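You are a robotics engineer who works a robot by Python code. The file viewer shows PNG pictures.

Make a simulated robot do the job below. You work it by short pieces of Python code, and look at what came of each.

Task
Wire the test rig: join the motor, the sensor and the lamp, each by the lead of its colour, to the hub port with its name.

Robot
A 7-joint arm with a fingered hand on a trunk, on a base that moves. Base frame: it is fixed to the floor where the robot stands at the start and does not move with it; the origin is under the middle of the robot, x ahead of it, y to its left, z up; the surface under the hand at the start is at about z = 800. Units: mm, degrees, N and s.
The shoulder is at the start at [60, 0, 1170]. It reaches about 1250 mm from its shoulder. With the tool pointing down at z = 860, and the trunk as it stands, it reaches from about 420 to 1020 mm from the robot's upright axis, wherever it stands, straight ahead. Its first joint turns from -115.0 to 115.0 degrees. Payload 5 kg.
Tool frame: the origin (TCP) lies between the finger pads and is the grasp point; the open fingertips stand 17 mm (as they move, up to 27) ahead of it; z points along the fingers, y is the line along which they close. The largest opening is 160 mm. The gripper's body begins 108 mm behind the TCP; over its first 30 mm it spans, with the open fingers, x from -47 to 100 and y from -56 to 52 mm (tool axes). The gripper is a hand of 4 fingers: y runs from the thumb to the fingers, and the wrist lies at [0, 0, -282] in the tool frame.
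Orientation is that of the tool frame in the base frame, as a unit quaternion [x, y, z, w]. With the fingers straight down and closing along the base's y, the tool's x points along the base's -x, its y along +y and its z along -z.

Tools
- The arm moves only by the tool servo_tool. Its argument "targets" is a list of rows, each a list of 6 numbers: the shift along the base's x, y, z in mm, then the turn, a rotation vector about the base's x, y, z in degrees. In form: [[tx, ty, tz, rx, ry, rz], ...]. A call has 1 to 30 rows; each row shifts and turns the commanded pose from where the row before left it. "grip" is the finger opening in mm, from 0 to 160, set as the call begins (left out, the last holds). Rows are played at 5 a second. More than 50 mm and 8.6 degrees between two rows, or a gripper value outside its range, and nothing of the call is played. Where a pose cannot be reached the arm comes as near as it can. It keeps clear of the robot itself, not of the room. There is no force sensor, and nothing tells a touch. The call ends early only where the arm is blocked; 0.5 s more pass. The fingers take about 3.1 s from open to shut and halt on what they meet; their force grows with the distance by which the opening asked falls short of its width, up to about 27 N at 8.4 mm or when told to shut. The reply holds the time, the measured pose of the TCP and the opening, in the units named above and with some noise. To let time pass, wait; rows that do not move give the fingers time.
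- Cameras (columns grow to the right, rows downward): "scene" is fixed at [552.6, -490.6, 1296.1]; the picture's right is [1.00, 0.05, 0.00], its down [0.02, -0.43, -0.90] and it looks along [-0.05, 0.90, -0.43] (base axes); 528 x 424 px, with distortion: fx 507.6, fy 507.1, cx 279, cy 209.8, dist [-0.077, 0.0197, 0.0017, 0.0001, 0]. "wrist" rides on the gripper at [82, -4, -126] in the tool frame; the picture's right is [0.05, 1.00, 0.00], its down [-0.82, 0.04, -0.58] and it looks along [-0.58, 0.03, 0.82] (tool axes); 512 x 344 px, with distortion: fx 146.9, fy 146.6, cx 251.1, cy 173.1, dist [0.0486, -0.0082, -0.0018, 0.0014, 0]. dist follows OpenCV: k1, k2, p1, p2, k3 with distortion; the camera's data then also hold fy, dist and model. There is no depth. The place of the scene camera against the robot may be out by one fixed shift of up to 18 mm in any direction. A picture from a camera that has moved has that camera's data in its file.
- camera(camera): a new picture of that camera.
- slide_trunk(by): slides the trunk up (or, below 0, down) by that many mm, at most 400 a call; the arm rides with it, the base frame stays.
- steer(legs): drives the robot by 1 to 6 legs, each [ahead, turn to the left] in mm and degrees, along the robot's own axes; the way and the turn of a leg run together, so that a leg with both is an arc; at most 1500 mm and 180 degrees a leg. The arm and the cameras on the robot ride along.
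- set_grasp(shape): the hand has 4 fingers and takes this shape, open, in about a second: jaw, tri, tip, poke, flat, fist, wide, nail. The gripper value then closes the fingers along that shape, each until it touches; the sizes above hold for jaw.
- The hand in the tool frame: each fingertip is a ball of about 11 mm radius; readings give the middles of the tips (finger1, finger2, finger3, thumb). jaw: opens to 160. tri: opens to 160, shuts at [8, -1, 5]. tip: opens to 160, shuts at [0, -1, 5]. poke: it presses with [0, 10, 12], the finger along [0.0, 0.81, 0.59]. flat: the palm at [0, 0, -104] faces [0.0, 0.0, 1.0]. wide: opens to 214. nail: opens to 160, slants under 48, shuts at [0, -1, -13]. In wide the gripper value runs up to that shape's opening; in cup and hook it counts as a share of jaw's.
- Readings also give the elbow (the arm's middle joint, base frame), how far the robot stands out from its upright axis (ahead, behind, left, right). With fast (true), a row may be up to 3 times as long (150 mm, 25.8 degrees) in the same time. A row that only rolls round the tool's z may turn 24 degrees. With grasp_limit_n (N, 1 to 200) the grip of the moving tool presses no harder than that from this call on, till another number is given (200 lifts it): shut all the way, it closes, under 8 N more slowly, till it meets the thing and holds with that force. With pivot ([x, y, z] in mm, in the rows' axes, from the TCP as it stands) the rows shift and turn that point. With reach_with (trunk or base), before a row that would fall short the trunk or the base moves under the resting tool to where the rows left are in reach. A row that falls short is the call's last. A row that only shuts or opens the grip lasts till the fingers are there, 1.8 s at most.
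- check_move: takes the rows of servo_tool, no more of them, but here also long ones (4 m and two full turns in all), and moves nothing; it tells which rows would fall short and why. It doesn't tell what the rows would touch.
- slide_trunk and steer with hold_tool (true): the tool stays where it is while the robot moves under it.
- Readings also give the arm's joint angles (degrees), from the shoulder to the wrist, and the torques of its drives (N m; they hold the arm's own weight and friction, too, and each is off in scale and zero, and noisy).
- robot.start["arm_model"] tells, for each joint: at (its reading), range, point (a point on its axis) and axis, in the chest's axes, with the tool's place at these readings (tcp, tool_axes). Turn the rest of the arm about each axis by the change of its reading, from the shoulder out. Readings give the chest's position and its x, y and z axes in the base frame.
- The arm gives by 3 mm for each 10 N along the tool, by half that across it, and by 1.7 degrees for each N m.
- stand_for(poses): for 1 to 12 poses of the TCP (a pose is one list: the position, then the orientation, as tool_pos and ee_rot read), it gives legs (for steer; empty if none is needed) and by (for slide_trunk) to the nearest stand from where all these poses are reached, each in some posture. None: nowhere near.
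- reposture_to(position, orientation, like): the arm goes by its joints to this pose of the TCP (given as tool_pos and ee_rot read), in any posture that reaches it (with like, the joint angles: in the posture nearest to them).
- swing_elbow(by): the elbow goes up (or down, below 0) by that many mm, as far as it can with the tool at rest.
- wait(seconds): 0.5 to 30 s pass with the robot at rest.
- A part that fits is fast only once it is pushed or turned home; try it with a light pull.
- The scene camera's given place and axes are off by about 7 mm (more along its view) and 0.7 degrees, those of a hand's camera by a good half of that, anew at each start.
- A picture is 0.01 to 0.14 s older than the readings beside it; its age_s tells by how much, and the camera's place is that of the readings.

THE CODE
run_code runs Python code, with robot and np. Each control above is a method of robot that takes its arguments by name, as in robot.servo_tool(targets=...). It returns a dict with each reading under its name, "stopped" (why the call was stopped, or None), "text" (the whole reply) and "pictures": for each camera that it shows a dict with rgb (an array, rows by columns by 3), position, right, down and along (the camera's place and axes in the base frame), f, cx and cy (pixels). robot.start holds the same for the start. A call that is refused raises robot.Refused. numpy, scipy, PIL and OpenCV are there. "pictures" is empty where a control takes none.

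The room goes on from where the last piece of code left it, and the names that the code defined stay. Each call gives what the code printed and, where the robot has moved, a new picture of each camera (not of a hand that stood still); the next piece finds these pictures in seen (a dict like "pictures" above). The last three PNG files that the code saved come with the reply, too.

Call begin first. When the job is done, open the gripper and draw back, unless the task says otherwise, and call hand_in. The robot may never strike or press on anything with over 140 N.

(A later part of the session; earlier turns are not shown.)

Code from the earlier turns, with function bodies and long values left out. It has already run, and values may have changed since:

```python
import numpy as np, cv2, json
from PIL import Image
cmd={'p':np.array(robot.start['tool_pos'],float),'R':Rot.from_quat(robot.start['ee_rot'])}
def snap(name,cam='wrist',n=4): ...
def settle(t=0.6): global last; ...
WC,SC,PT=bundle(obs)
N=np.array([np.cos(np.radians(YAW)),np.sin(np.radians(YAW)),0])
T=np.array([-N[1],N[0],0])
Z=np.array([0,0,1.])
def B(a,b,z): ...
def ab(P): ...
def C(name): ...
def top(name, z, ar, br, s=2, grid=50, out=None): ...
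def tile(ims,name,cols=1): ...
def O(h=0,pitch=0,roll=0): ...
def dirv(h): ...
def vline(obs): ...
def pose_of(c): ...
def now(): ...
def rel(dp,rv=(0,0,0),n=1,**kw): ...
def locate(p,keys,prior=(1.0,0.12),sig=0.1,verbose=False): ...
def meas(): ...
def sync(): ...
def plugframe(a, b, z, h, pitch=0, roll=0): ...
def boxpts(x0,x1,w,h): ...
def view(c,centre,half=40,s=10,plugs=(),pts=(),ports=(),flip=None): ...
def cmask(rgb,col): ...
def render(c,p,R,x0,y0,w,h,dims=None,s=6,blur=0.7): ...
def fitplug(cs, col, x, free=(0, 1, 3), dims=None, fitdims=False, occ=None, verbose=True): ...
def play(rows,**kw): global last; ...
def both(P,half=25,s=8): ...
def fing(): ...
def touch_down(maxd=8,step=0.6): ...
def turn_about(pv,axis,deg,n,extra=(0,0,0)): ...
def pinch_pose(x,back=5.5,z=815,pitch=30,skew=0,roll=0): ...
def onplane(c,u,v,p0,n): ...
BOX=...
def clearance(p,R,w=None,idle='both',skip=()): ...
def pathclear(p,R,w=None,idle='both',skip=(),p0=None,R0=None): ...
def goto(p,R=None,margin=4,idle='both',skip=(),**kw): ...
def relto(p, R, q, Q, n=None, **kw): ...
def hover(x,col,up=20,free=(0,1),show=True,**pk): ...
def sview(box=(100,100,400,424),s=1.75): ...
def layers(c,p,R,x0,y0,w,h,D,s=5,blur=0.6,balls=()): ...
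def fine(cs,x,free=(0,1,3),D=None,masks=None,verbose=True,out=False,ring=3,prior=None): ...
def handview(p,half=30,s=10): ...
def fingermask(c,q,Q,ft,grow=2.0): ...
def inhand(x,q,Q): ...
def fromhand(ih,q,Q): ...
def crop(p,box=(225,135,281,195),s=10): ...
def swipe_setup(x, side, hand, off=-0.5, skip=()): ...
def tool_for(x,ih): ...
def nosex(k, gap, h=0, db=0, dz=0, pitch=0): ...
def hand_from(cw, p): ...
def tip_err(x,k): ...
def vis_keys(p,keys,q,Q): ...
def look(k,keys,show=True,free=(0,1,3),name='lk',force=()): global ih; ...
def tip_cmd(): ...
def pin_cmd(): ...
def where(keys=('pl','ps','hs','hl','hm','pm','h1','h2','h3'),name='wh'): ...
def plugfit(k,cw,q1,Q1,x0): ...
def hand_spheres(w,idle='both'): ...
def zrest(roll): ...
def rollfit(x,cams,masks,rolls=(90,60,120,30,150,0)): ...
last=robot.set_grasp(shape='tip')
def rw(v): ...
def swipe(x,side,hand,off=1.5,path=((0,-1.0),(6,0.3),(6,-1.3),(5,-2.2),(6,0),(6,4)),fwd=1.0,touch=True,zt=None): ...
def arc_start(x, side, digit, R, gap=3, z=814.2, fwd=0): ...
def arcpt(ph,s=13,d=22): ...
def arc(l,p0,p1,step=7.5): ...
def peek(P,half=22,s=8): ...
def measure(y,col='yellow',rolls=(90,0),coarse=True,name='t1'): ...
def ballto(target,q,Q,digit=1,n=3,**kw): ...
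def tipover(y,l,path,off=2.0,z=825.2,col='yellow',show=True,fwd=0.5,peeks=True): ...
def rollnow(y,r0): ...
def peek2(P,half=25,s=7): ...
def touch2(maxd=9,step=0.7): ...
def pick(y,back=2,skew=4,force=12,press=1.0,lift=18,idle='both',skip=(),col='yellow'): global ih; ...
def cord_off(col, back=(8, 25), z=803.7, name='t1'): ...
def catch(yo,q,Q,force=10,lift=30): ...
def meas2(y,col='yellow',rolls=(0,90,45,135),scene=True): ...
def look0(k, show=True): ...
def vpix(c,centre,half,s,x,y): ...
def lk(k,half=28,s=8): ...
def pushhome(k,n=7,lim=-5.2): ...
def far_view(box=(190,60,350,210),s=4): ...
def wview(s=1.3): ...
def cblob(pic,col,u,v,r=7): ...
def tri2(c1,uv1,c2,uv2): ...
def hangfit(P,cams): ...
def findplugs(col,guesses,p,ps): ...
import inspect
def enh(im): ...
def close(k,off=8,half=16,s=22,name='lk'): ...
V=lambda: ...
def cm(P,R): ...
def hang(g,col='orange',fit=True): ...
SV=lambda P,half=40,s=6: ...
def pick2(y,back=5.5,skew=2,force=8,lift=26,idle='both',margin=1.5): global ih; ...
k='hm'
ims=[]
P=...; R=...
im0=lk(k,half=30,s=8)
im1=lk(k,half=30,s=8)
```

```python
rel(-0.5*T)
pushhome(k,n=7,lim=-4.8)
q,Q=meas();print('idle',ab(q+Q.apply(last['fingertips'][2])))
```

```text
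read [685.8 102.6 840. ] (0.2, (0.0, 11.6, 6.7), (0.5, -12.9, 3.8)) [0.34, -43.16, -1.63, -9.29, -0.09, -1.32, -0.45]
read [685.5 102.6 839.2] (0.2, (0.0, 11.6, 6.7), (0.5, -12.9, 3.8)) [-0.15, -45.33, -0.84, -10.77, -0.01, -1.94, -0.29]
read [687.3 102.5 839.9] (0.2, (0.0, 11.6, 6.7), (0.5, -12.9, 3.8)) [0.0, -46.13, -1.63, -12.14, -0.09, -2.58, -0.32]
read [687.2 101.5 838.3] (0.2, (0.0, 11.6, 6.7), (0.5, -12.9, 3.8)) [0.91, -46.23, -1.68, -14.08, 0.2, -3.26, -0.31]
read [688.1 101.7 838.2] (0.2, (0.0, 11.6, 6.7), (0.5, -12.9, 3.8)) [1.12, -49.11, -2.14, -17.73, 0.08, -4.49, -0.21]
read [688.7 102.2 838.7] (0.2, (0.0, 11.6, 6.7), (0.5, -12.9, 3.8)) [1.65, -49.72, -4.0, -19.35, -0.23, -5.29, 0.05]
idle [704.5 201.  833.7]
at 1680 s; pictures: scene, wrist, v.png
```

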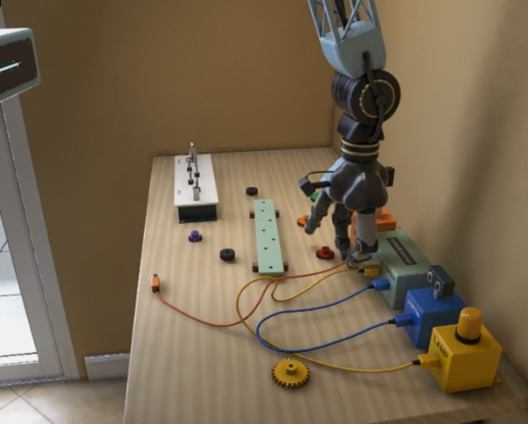

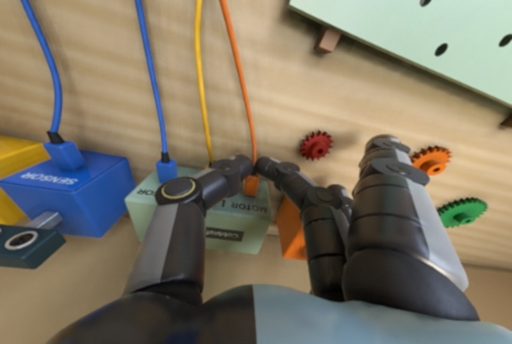

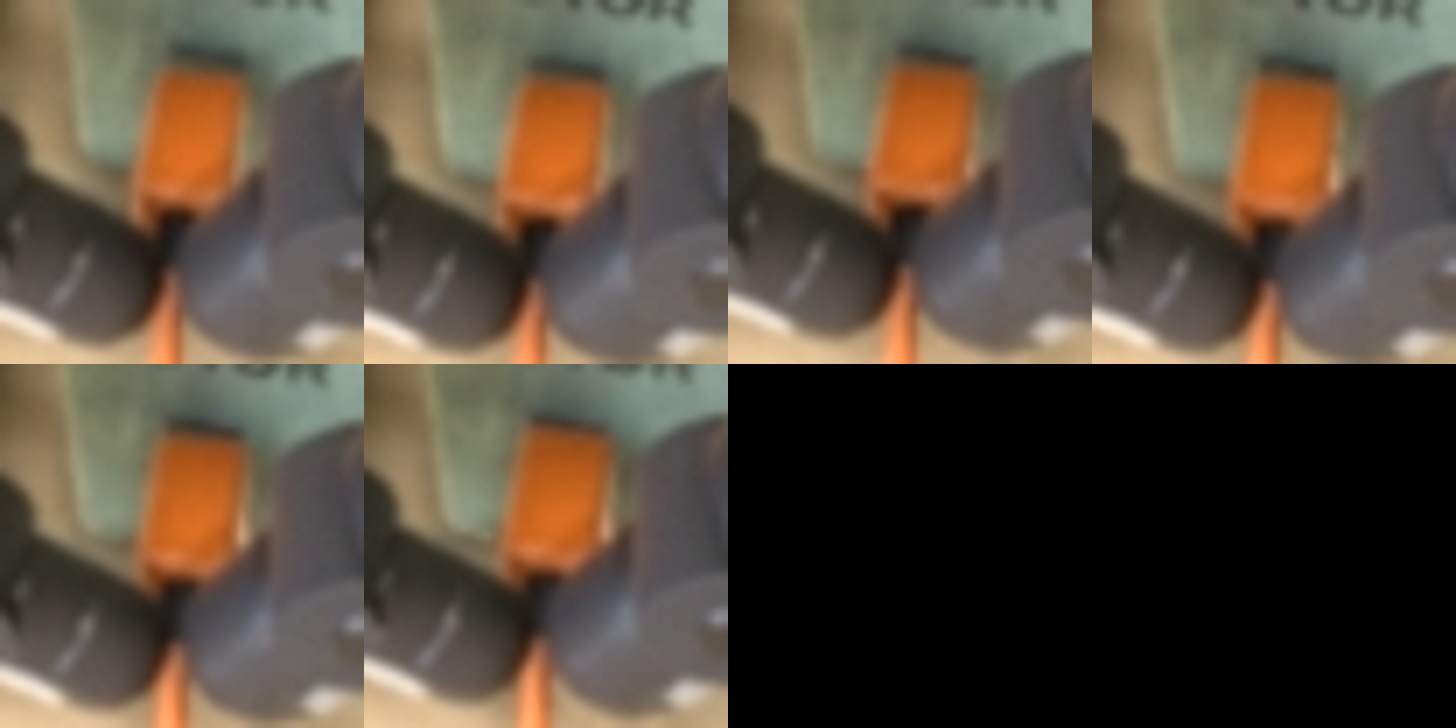

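```python
im0=enh(view(C(snap('tmps','scene',5)),PT[k]-25*N-15*T,half=30,s=9))
rel(-5*N,n=2);rel(-4*N,n=2);settle(0.5)
im1=close(k,off=18,half=26,s=10)
im2=enh(view(C(snap('tmps','scene',5)),PT[k]-25*N-15*T,half=30,s=9))
print(ab(cmd['p']))
tile([im0,im2,im1],'v.png',3)
```

```text
read [688.8 101.7 839.7] (0.2, (0.0, 11.6, 6.7), (0.5, -12.9, 3.8)) [1.81, -44.28, -2.48, -9.49, -0.3, -1.01, -0.24]
[688.8 101.5 839.8]
at 1682 s; pictures: scene, wrist, v.png
```

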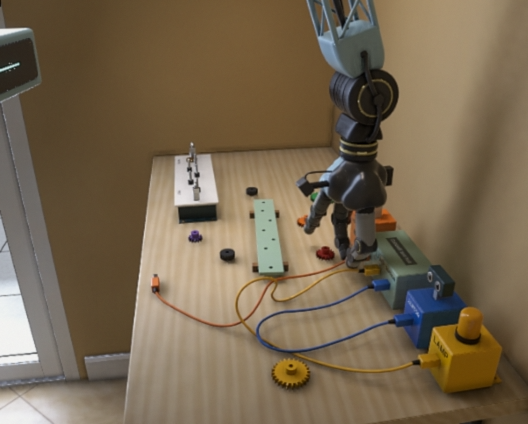

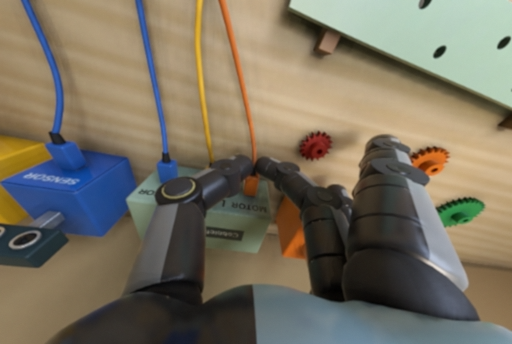

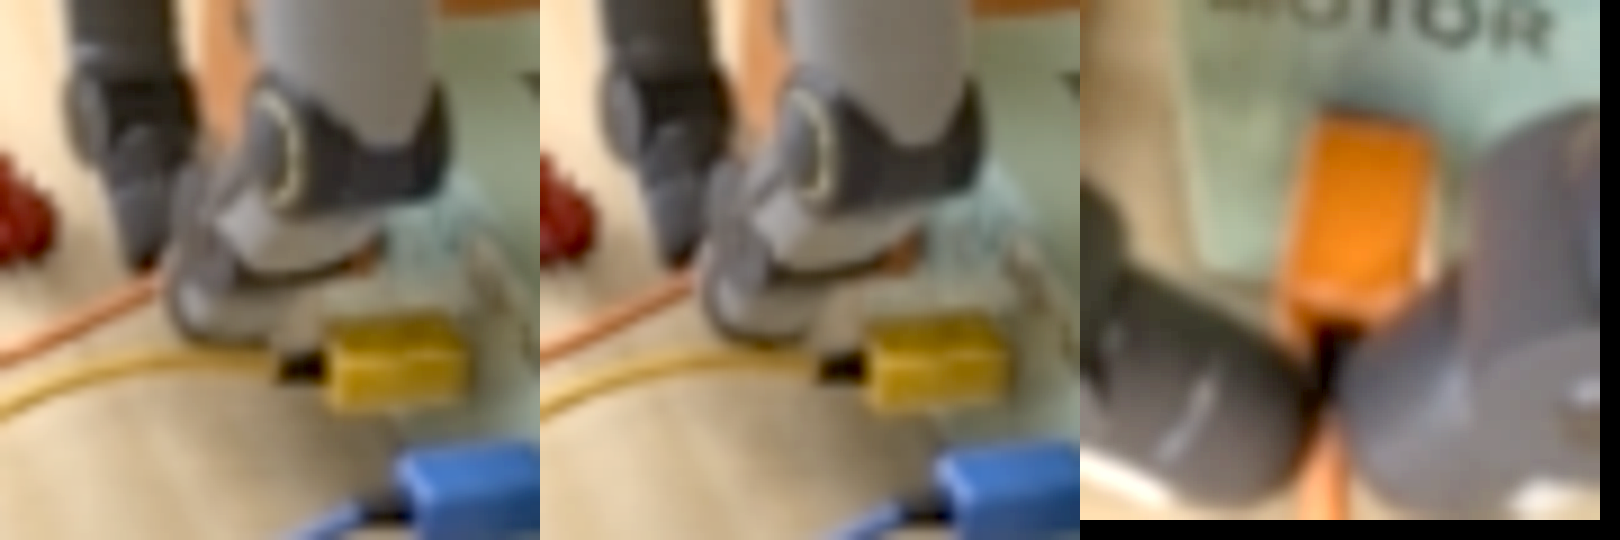

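```python
rel(1.8*T+0.7*Z,n=2);settle(0.5);print(last['joint torques'])
pushhome(k,n=5,lim=-4.8)
```

```text
[0.26, -44.35, -0.7, -8.5, 0.0, -0.71, -0.13]
read [689.2 103.9 841.6] (0.2, (0.0, 11.6, 6.7), (0.5, -12.9, 3.8)) [-0.72, -44.43, -2.31, -10.72, 0.03, -1.9, -0.07]
read [691.1 104.9 841.5] (0.2, (0.0, 11.6, 6.7), (0.5, -12.9, 3.8)) [0.73, -47.9, 0.1, -12.23, 0.06, -2.55, -0.3]
read [691.8 104.6 840.4] (0.2, (0.0, 11.6, 6.7), (0.5, -12.9, 3.8)) [0.54, -47.23, -1.46, -14.58, -0.13, -3.35, -0.31]
read [692.8 103.8 841.7] (0.2, (0.0, 11.6, 6.7), (0.5, -12.9, 3.8)) [3.22, -50.79, -3.71, -16.6, -0.03, -4.56, -0.36]
read [691.9 104.5 841.5] (0.2, (0.0, 11.6, 6.7), (0.5, -12.9, 3.8)) [0.71, -51.04, -3.22, -19.97, -0.28, -5.83, -0.04]
at 1689 s; pictures: scene, wrist, v.png
```

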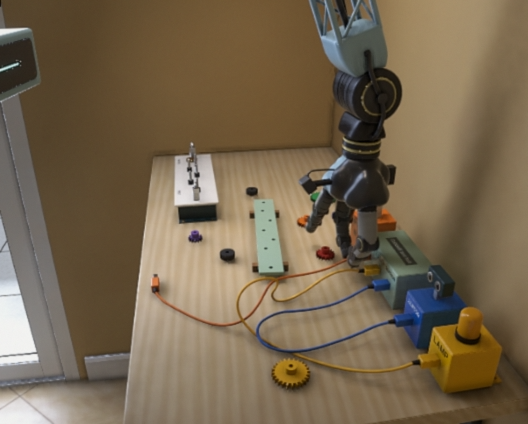

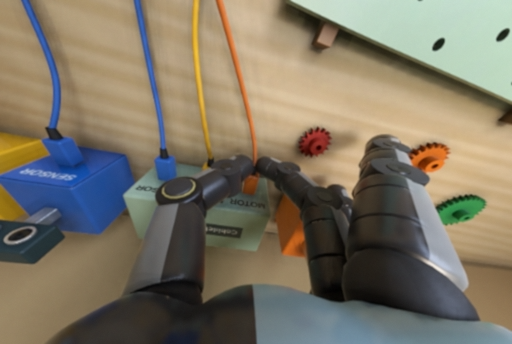

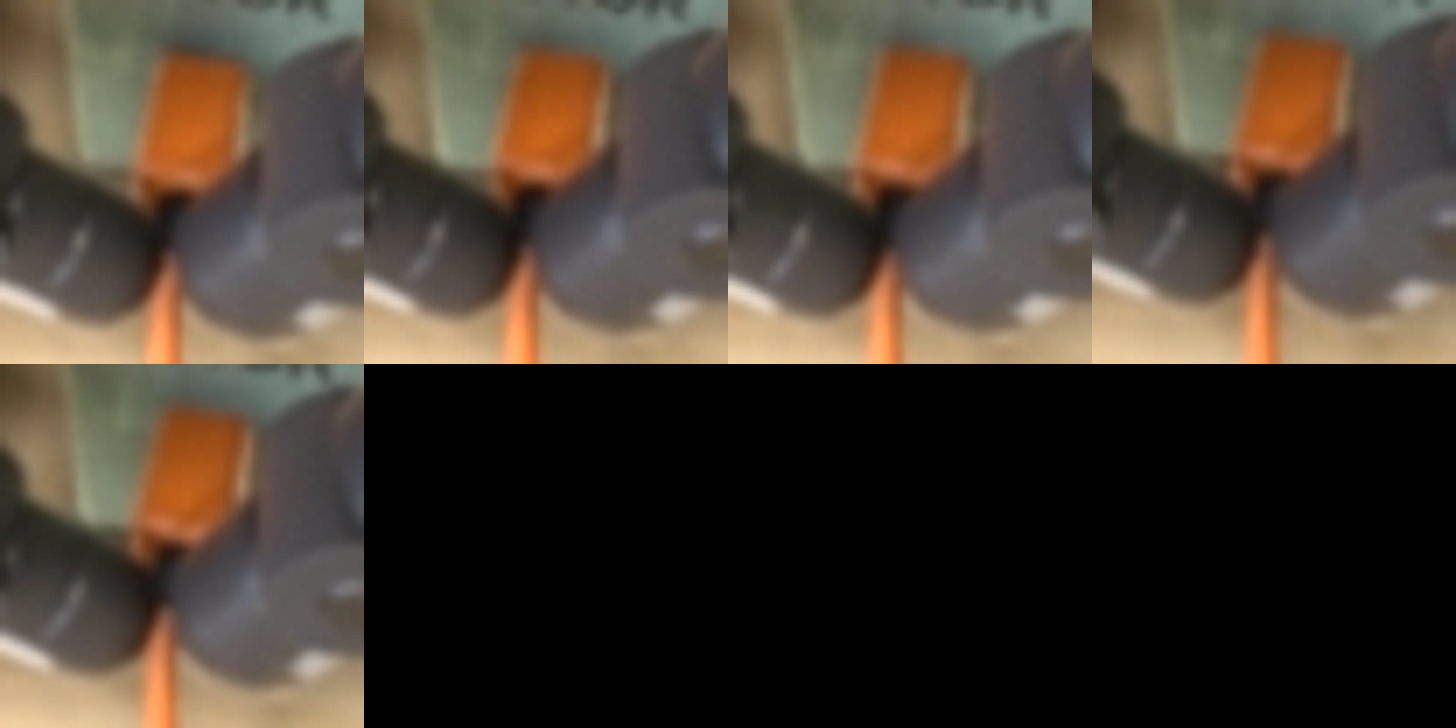

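```python
rel(-6*N,n=2);rel(-5*N,n=2);settle(0.5);print(last['joint torques']);rel([0,0,0],grip=19);settle(1.2)
BOX['p_hm']=(702,727,98,113.5,841.2);BOX['b_hm']=(692,702,102,110,838.5)
goto(B(680,103,890),O(9),idle='in',skip=('p_hm','b_hm'),margin=0);goto(B(560,120,940),O(60),idle='both');settle(0.6)
cs=C(snap('tmps','scene',5));cw=C(snap('t1',n=3))
tile([view(cs,PT[k]-15*N,half=24,s=11,plugs=[plugframe(*nosex(k,-12.5))]),view(cs,PT[k]-15*N,half=24,s=11),view(cs,PT['hl']-15*N,half=24,s=11,plugs=[plugframe(*nosex('hl',-12.5))])],'v.png',3)
tile([top('t1',805,(320,740),(-150,230),s=2),top('tmps',805,(320,740),(-150,230),s=2)],'t.png',2)
```

```text
[-0.86, -43.83, -0.25, -7.52, 0.06, -0.4, -0.15]
at [679.7 103.  889.9] err [-0.3 -0.  -0.1] [ 0.1 -0.2 -0.2] w 19.5 q [-25.4, 52.9, -2.2, 106.1, 5.3, 20.8, -92.8] t 1695.2
at [559.3 121.6 938.7] err [-0.7  1.6 -1.3] [ 0.1  0.  -0.1] w 19.5 q [-23.7, 42.5, 5.0, 124.1, -14.2, 13.9, -121.7] t 1698.9
at 1699 s; pictures: scene, wrist, v.png, t.png
```

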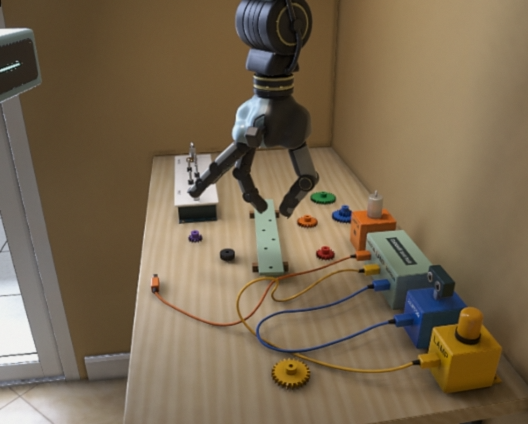

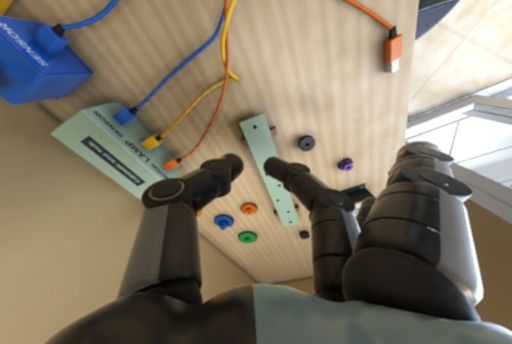

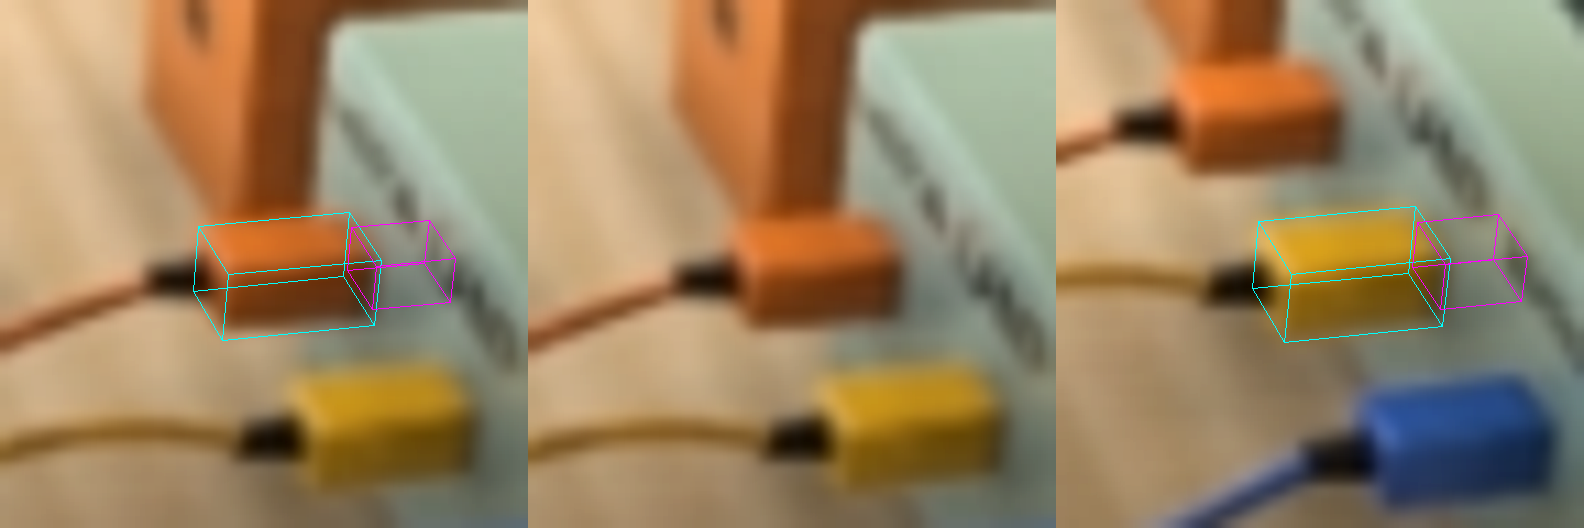

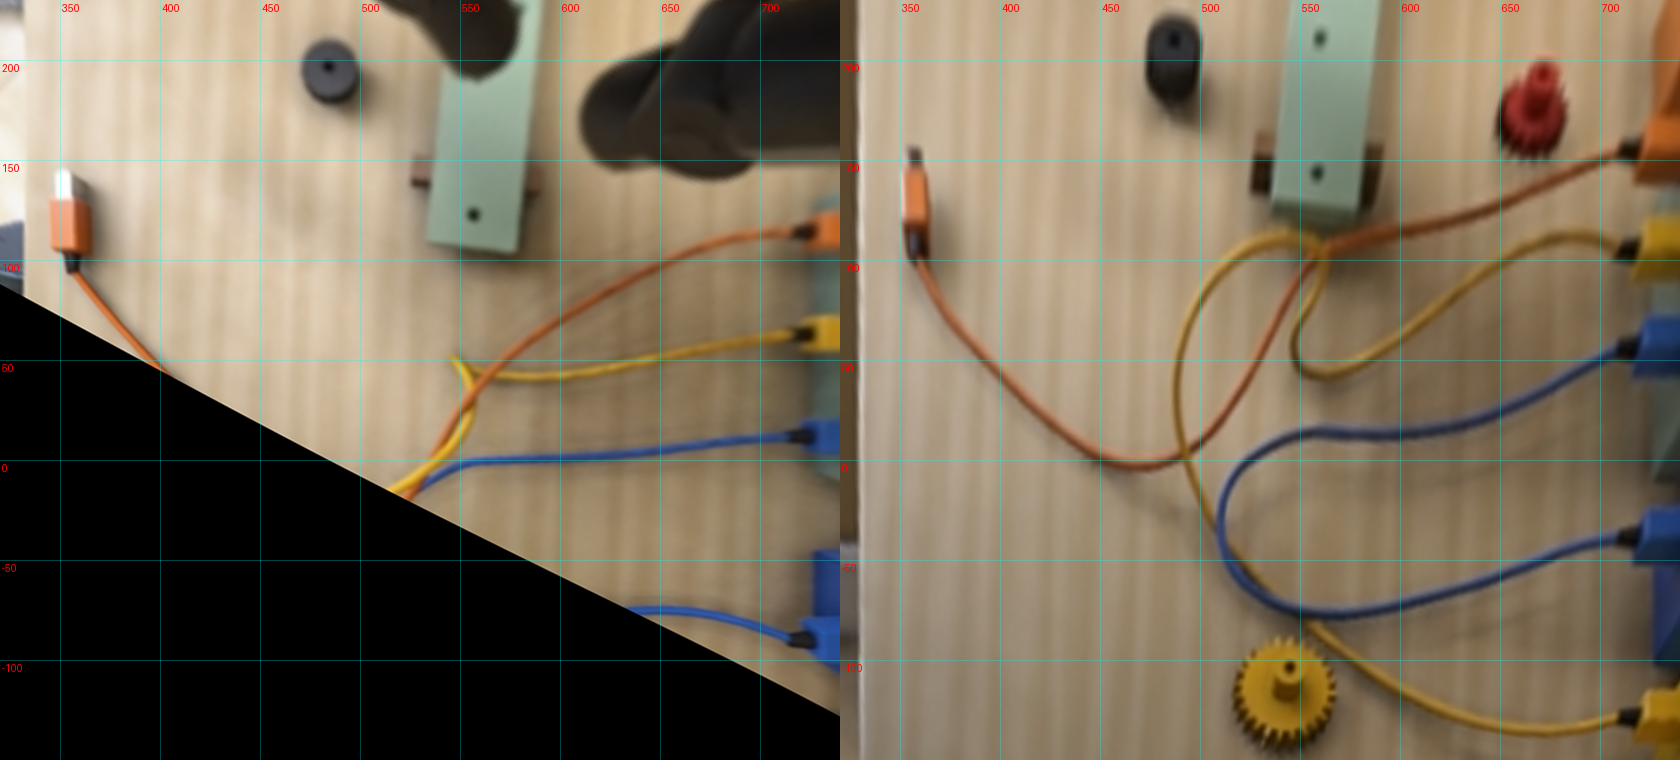

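```python
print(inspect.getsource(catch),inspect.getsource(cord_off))
for h in (90,110,130):
    print(h,cm(B(356,112,818),O(h)))
print(last['trunk travel left (down, up)'],last['joint angles'])
```

```text
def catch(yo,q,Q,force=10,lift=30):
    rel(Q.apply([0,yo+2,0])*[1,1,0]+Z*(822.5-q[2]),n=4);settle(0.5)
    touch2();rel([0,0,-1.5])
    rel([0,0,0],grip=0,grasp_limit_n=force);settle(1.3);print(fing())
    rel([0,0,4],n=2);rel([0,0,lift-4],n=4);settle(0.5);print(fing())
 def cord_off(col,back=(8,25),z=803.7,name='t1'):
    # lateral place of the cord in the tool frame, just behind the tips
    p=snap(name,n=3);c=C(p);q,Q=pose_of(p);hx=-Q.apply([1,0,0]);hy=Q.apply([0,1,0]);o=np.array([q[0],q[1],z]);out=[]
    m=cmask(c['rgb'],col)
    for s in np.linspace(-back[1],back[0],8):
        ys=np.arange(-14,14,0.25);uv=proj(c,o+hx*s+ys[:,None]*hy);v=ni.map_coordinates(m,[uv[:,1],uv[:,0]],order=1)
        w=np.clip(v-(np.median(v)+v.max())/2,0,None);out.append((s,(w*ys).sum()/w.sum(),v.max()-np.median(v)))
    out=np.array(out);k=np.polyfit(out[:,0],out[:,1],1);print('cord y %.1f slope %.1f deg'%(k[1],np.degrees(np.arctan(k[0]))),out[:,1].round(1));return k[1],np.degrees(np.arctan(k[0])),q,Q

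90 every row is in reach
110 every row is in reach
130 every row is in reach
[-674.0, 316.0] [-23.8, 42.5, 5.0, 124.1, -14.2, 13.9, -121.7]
at 1699 s; pictures: scene, wrist
```

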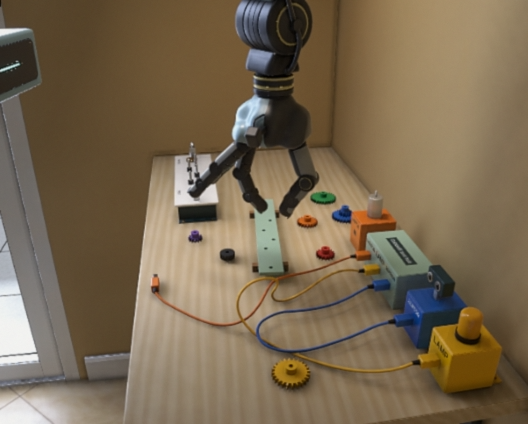

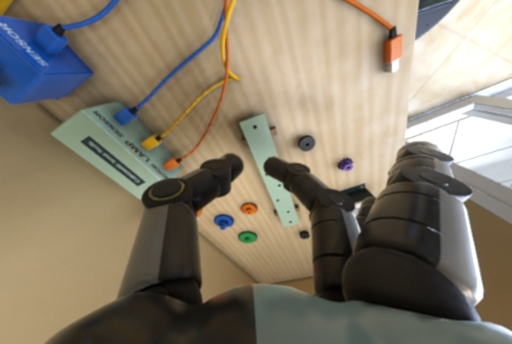

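```python
rel([0,0,0],grip=22)
goto(B(400,95,900),O(100),idle='both');goto(B(361,88,842),O(110),idle='out',step=15);settle(0.6)
p=snap('t1',n=5);c=C(p);q,Q=pose_of(p);m=fingermask(c,q,Q,last['fingertips'])
y=fine([c],np.array([355,117,808.8,92,0,90]),masks=[m]);boot=B(*y[:3])-22*dirv(y[3]);print(ab(boot))
tile([top('t1',807,(310,430),(40,160),s=6,grid=10),view(c,boot,half=36,s=10,plugs=[plugframe(*y)],pts=[boot])],'v.png',2)
print(last['joint angles'],last['elbow'])
```

```text
at [399.5  95.2 900.7] err [-0.5  0.2  0.7] [0.2 0.2 0.1] w 21.9 q [-37.6, 44.7, -7.3, 143.7, -34.0, -9.8, -137.0] t 1703.2
at [361.   87.8 842.8] err [-0.  -0.2  0.8] [-0.1 -0.3 -0. ] w 22.0 q [-46.8, 55.9, -14.0, 145.1, -29.8, -23.2, -146.4] t 1706.4
fine [358.8 117.2 808.8  93.6   0.   90.   25.   15.   12.   12.5  12.    8.    9.5] cost/px 0.40
[360.2  95.2 808.8]
[-46.8, 55.9, -14.0, 145.1, -29.8, -23.2, -146.4] [366.3, 313.4, 1563.3]
at 1707 s; pictures: scene, wrist, v.png
```

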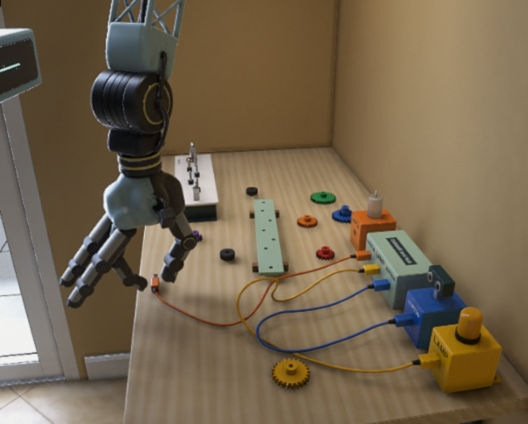

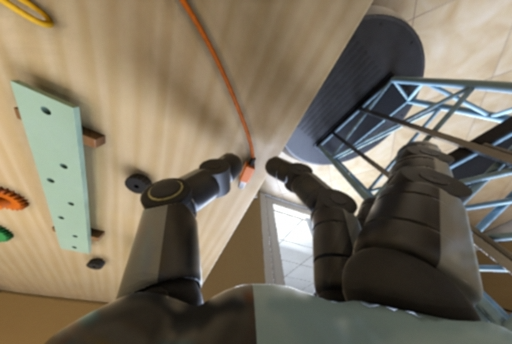

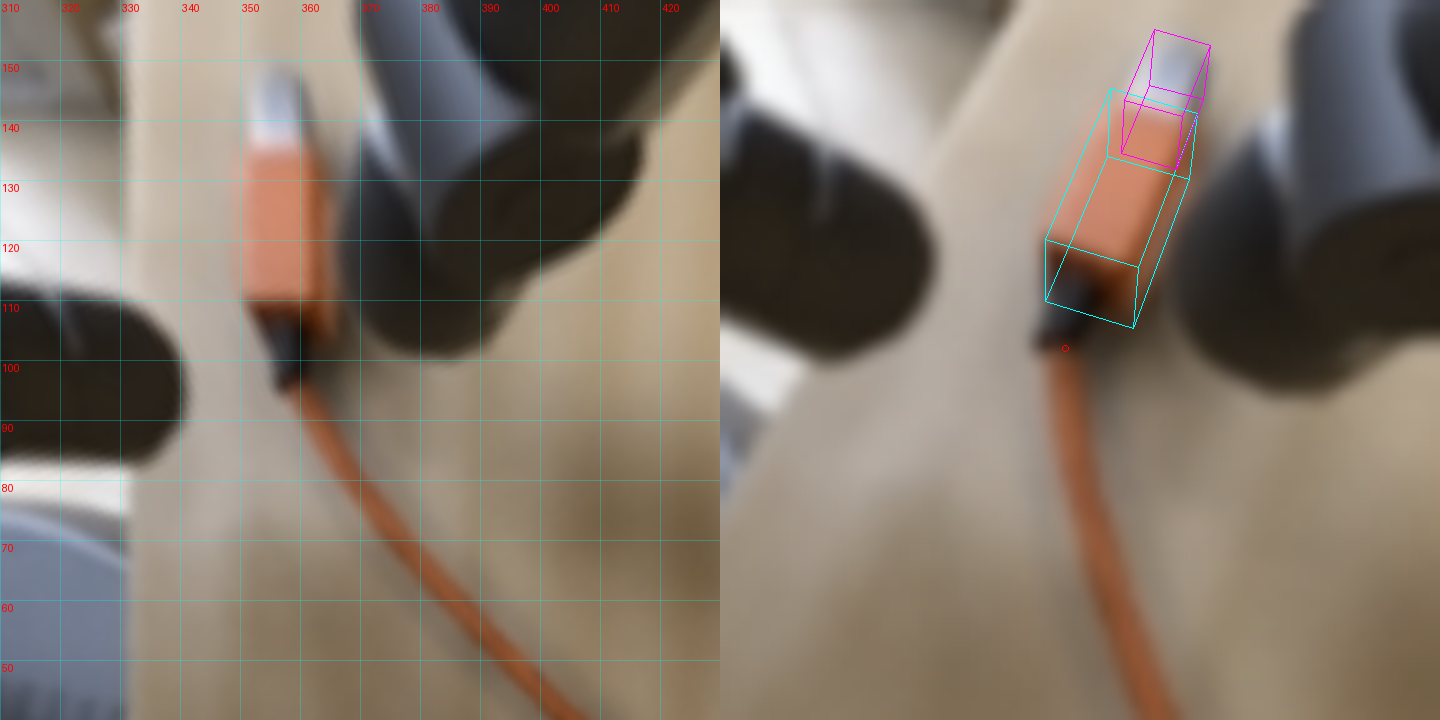

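```python
goto(B(366,83,832),O(118),idle='out',step=6);settle(0.6)
yo,sl,q,Q=cord_off('orange',back=(6,22),z=806.5)
ims=[enh(view(C('t1'),B(362,92,807),half=36,s=6))]
catch(yo,q,Q,force=10,lift=28)
ims+=[enh(i) for i in both(meas()[0]-15*Z+10*dirv(118),half=36,s=6)]
tile(ims,'v.png',3)
```

```text
at [366.3  83.1 833.2] err [0.3 0.1 1.2] [ 0.1  0.  -0. ] w 22.0 q [-47.4, 57.7, -15.7, 143.9, -33.9, -24.4, -150.7] t 1709.8
cord y -1.3 slope 7.0 deg [-4.4 -3.6 -2.9 -2.3 -1.8 -1.4 -1.  -1. ]
touch after 4.2 [366.2  83.2 818.2] (22.5, (0.3, 21.6, 5.2), (0.2, -23.2, 4.5))
(0.0, (0.8, 7.4, 8.2), (0.1, -13.0, 6.5))
(0.0, (0.9, 7.7, 6.6), (-0.7, -8.6, 5.2))
at 1721 s; pictures: scene, wrist, v.png
```

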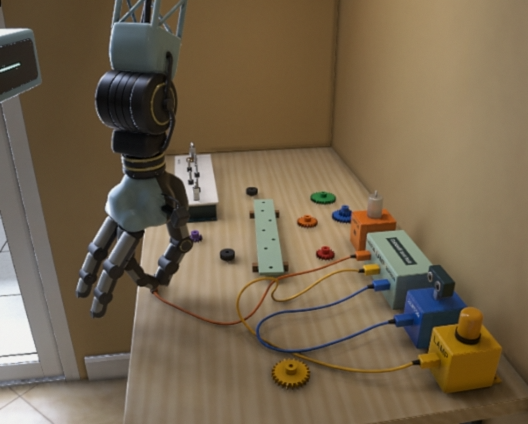

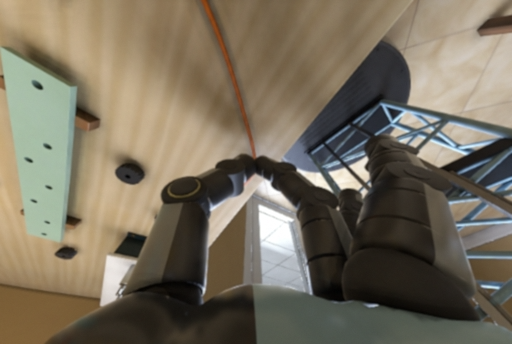

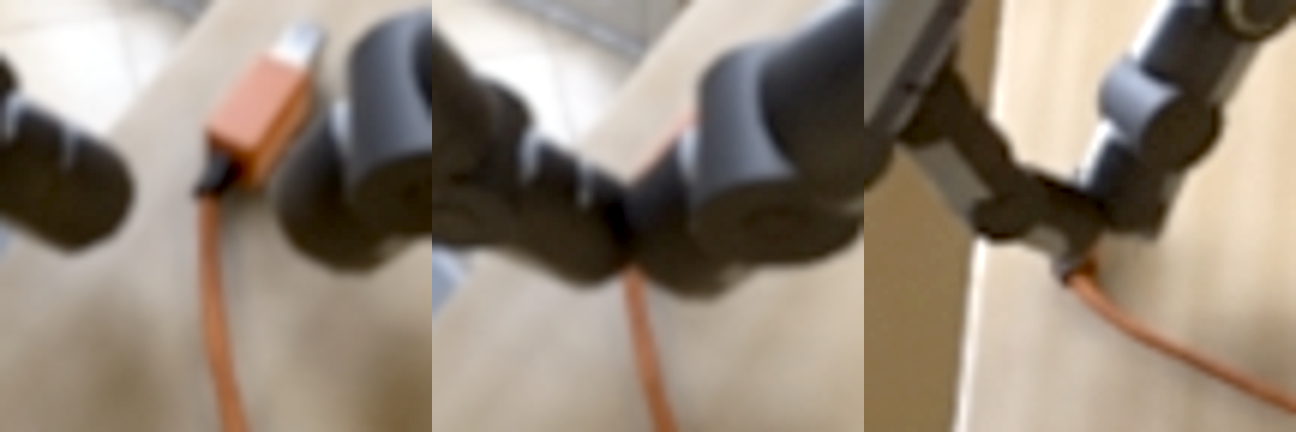

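```python
rel(25*Z+4*N,n=4);settle(0.6);print(fing())
tile([enh(i) for i in both(meas()[0]-30*Z+10*dirv(118),half=44,s=7)],'v.png',3)
```

```text
(0.0, (0.9, 7.7, 6.6), (-0.6, -10.1, 4.0))
at 1725 s; pictures: scene, wrist, v.png
```

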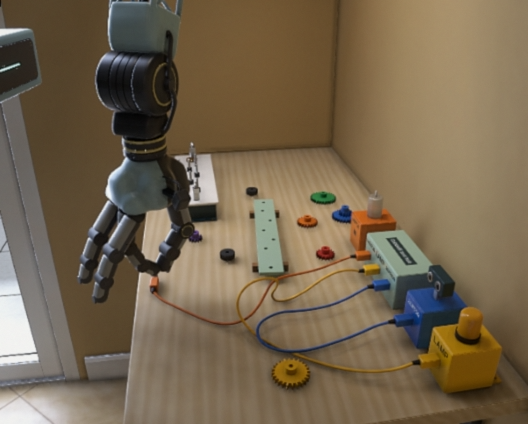

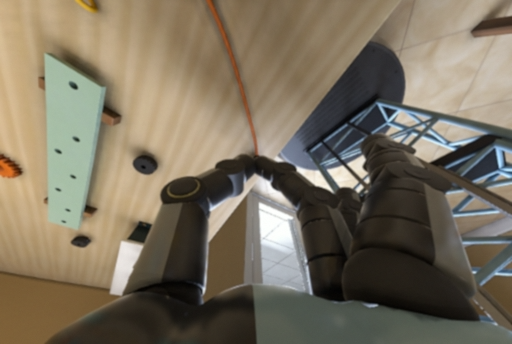

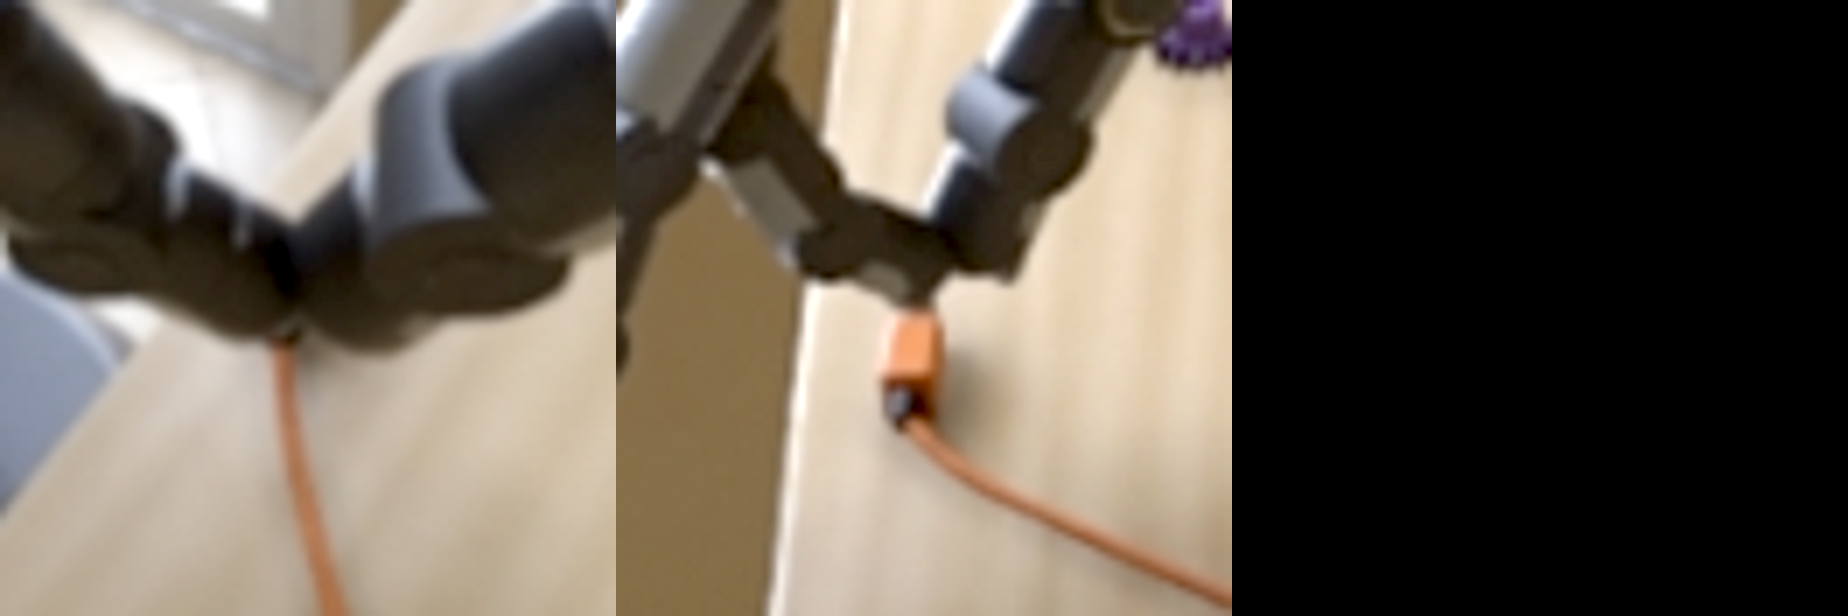

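```python
rel([0,0,0],grip=24);settle(0.8)
goto(B(425,40,885),O(128),idle='out');settle(0.6)
p=snap('t1',n=5);ps=snap('tmps','scene',5)
def omask(rgb):
    g=rgb.astype(float);return (g[...,0]-g[...,1])/(g[...,0]+g[...,1]+12)
ims=[]
for z in (803,812,821):
    a=np.array(top('t1',z,(350,560),(-70,110),s=2.8,grid=50)).astype(float);b=np.array(top('tmps',z,(350,560),(-70,110),s=2.8,grid=50)).astype(float)
    ims.append(Image.fromarray(((a+b)/2).astype(np.uint8)))
tile(ims,'v.png',3)
```

```text
at [424.2  40.3 885.4] err [-0.8  0.3  0.4] [ 0.1  0.1 -0.1] w 23.0 q [-37.0, 48.4, -16.0, 141.5, -54.9, -14.7, -150.7] t 1731.0
at 1732 s; pictures: scene, wrist, v.png
```

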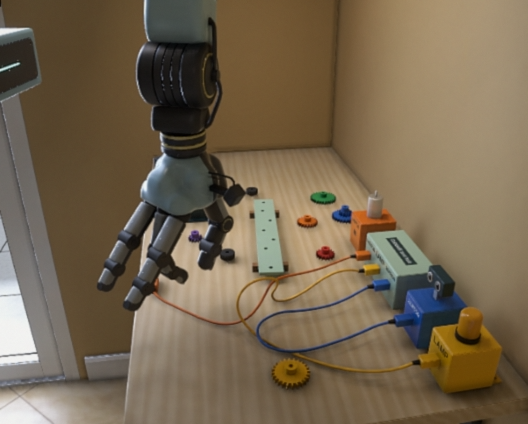

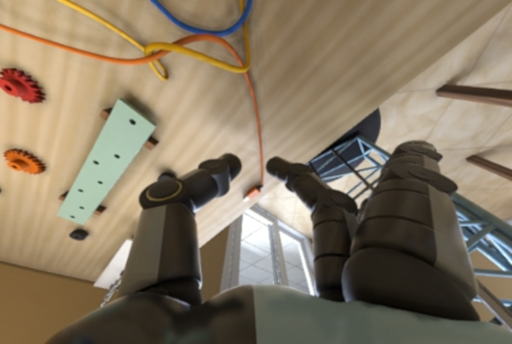

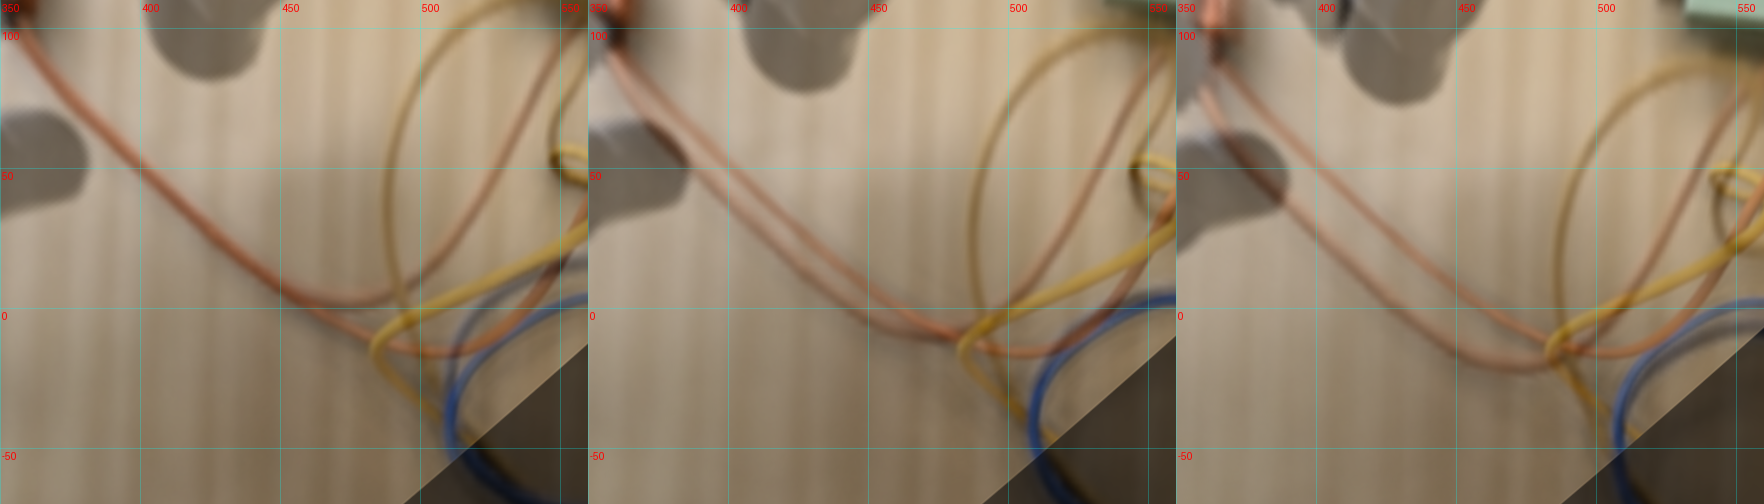

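```python
goto(B(362,88,870),O(108),idle='out');goto(B(359,90,834),O(108),idle='out',step=10);settle(0.6)
p=snap('t1',n=5);c=C(p);q,Q=pose_of(p);m=fingermask(c,q,Q,last['fingertips'])
y=fine([c],np.array([356,117,808.8,86,0,90]),masks=[m]);boot=B(*y[:3])-22*dirv(y[3]);print(ab(boot),ab(q))
tile([top('t1',808,(320,410),(50,150),s=6,grid=10),view(c,boot,half=30,s=10,plugs=[plugframe(*y)],pts=[boot])],'v.png',2)
```

```text
at [362.1  88.  869.1] err [ 0.1 -0.  -0.9] [ 0.1 -0.3 -0. ] w 23.0 q [-47.7, 52.0, -15.5, 146.6, -34.7, -21.4, -140.1] t 1734.8
at [358.4  90.1 833.8] err [-0.6  0.1 -0.2] [-0.   0.3  0. ] w 23.0 q [-48.8, 57.8, -15.5, 144.4, -33.1, -24.7, -140.0] t 1738.5
fine [357.2 115.8 808.8  89.1   0.   90.   25.   15.   12.   12.5  12.    8.    9.5] cost/px 0.60
[356.8  93.8 808.8] [357.9  90.  833.2]
at 1739 s; pictures: scene, wrist, v.png
```

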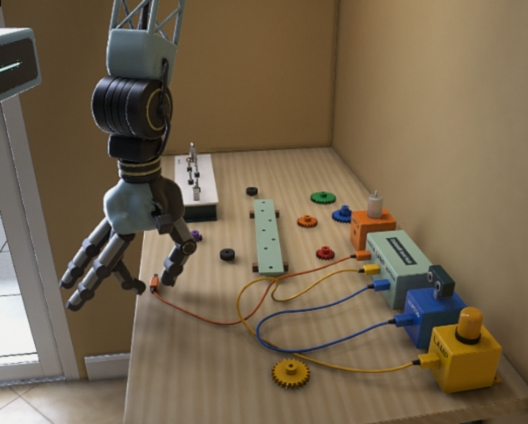

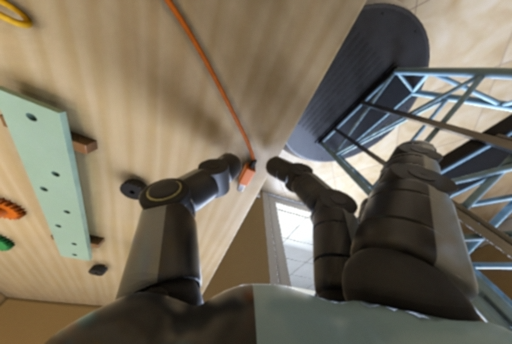

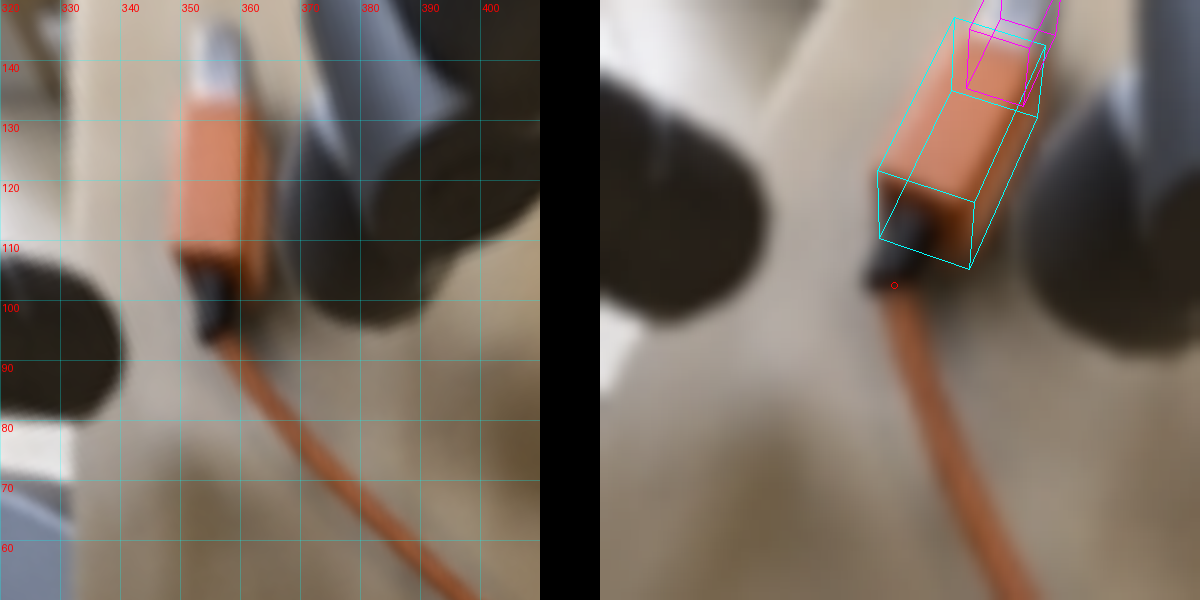

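```python
rel([0,0,0],grip=18)
relto(B(357.6,88.7,823.5),O(104),q,Q);settle(0.6)
ims=[enh(view(C(snap('tmp',n=2)),B(357,94,807),half=36,s=6))]
touch2();rel([0,0,-2.0],n=2);settle(0.5);print(ab(meas()[0]),fing(),last['joint torques'])
rel([0,0,0],grip=0,grasp_limit_n=10);settle(1.3);print(fing());ims.append(enh(view(C(snap('tmp',n=2)),B(357,94,807),half=36,s=6)))
rel([0,0,4],n=2);rel(26*Z+4*N,n=6);settle(0.5);print(fing())
ims+=[enh(i) for i in both(meas()[0]-20*Z+10*dirv(100),half=36,s=6)]
tile(ims,'v.png',4)
```

```text
touch after 6.3 [358.3  89.3 818.1] (18.1, (-0.3, 18.7, 5.2), (-0.3, -22.0, 3.9))
[359.3  89.5 818.8] (18.1, (0.6, 20.1, 6.6), (0.6, -20.7, 4.4)) [-0.52, -28.5, -2.11, 3.55, 0.02, 0.26, -0.21]
(0.0, (-0.4, 4.8, 6.8), (-0.2, -10.9, 5.7))
(0.0, (0.1, 6.4, 7.4), (-0.4, -9.7, 4.9))
at 1752 s; pictures: scene, wrist, v.png
```

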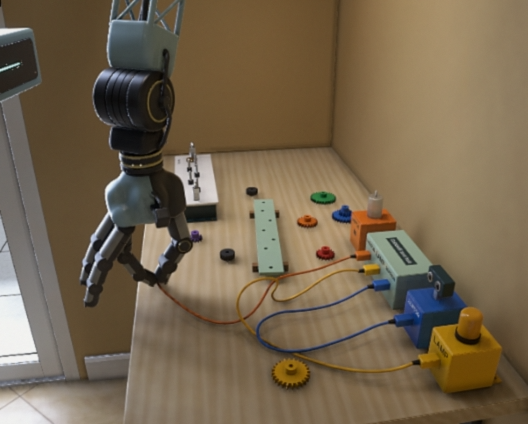

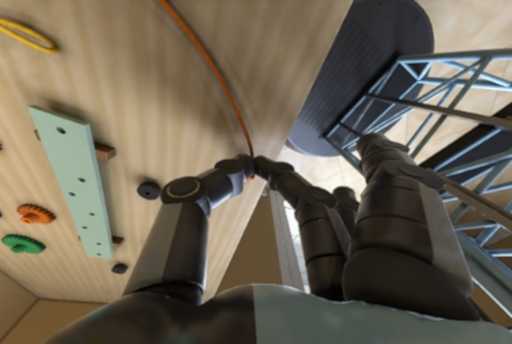

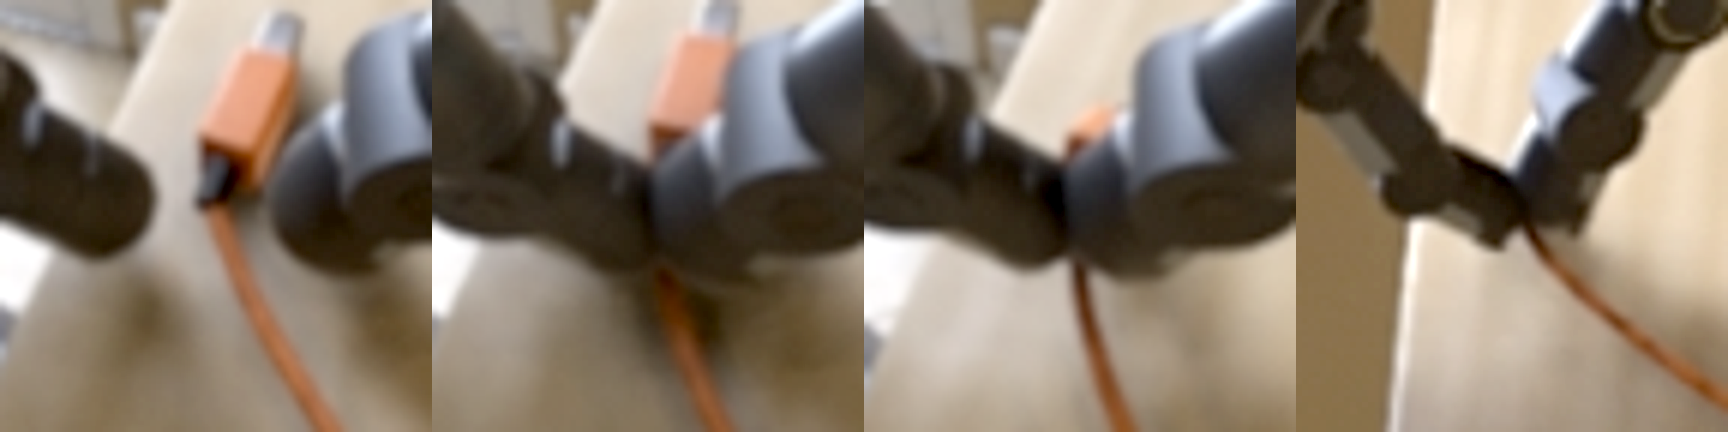

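```python
ims=[]
rel(14*Z+3*N,n=5);settle(0.5);ims.append(SV(meas()[0]-30*Z,half=36,s=6));print(fing())
rel(16*Z+10*N+3*T,n=6);settle(0.5);ims.append(SV(meas()[0]-30*Z,half=36,s=6));print(fing())
rel(32*N+22*T+3*Z,n=10);settle(1.0);ims.append(SV(meas()[0]-30*Z,half=36,s=6));print(fing(),ab(meas()[0]))
ims.append(enh(view(C(snap('tmp',n=3)),meas()[0]-25*Z,half=36,s=6)))
tile(ims,'v.png',4)
```

```text
(0.0, (0.1, 6.4, 7.4), (-0.4, -9.7, 4.9))
(0.0, (0.1, 6.4, 7.4), (-0.4, -9.7, 4.9))
(0.0, (0.1, 6.4, 7.4), (-0.4, -9.7, 4.9)) [408.1 116.2 878.6]
at 1760 s; pictures: scene, wrist, v.png
```

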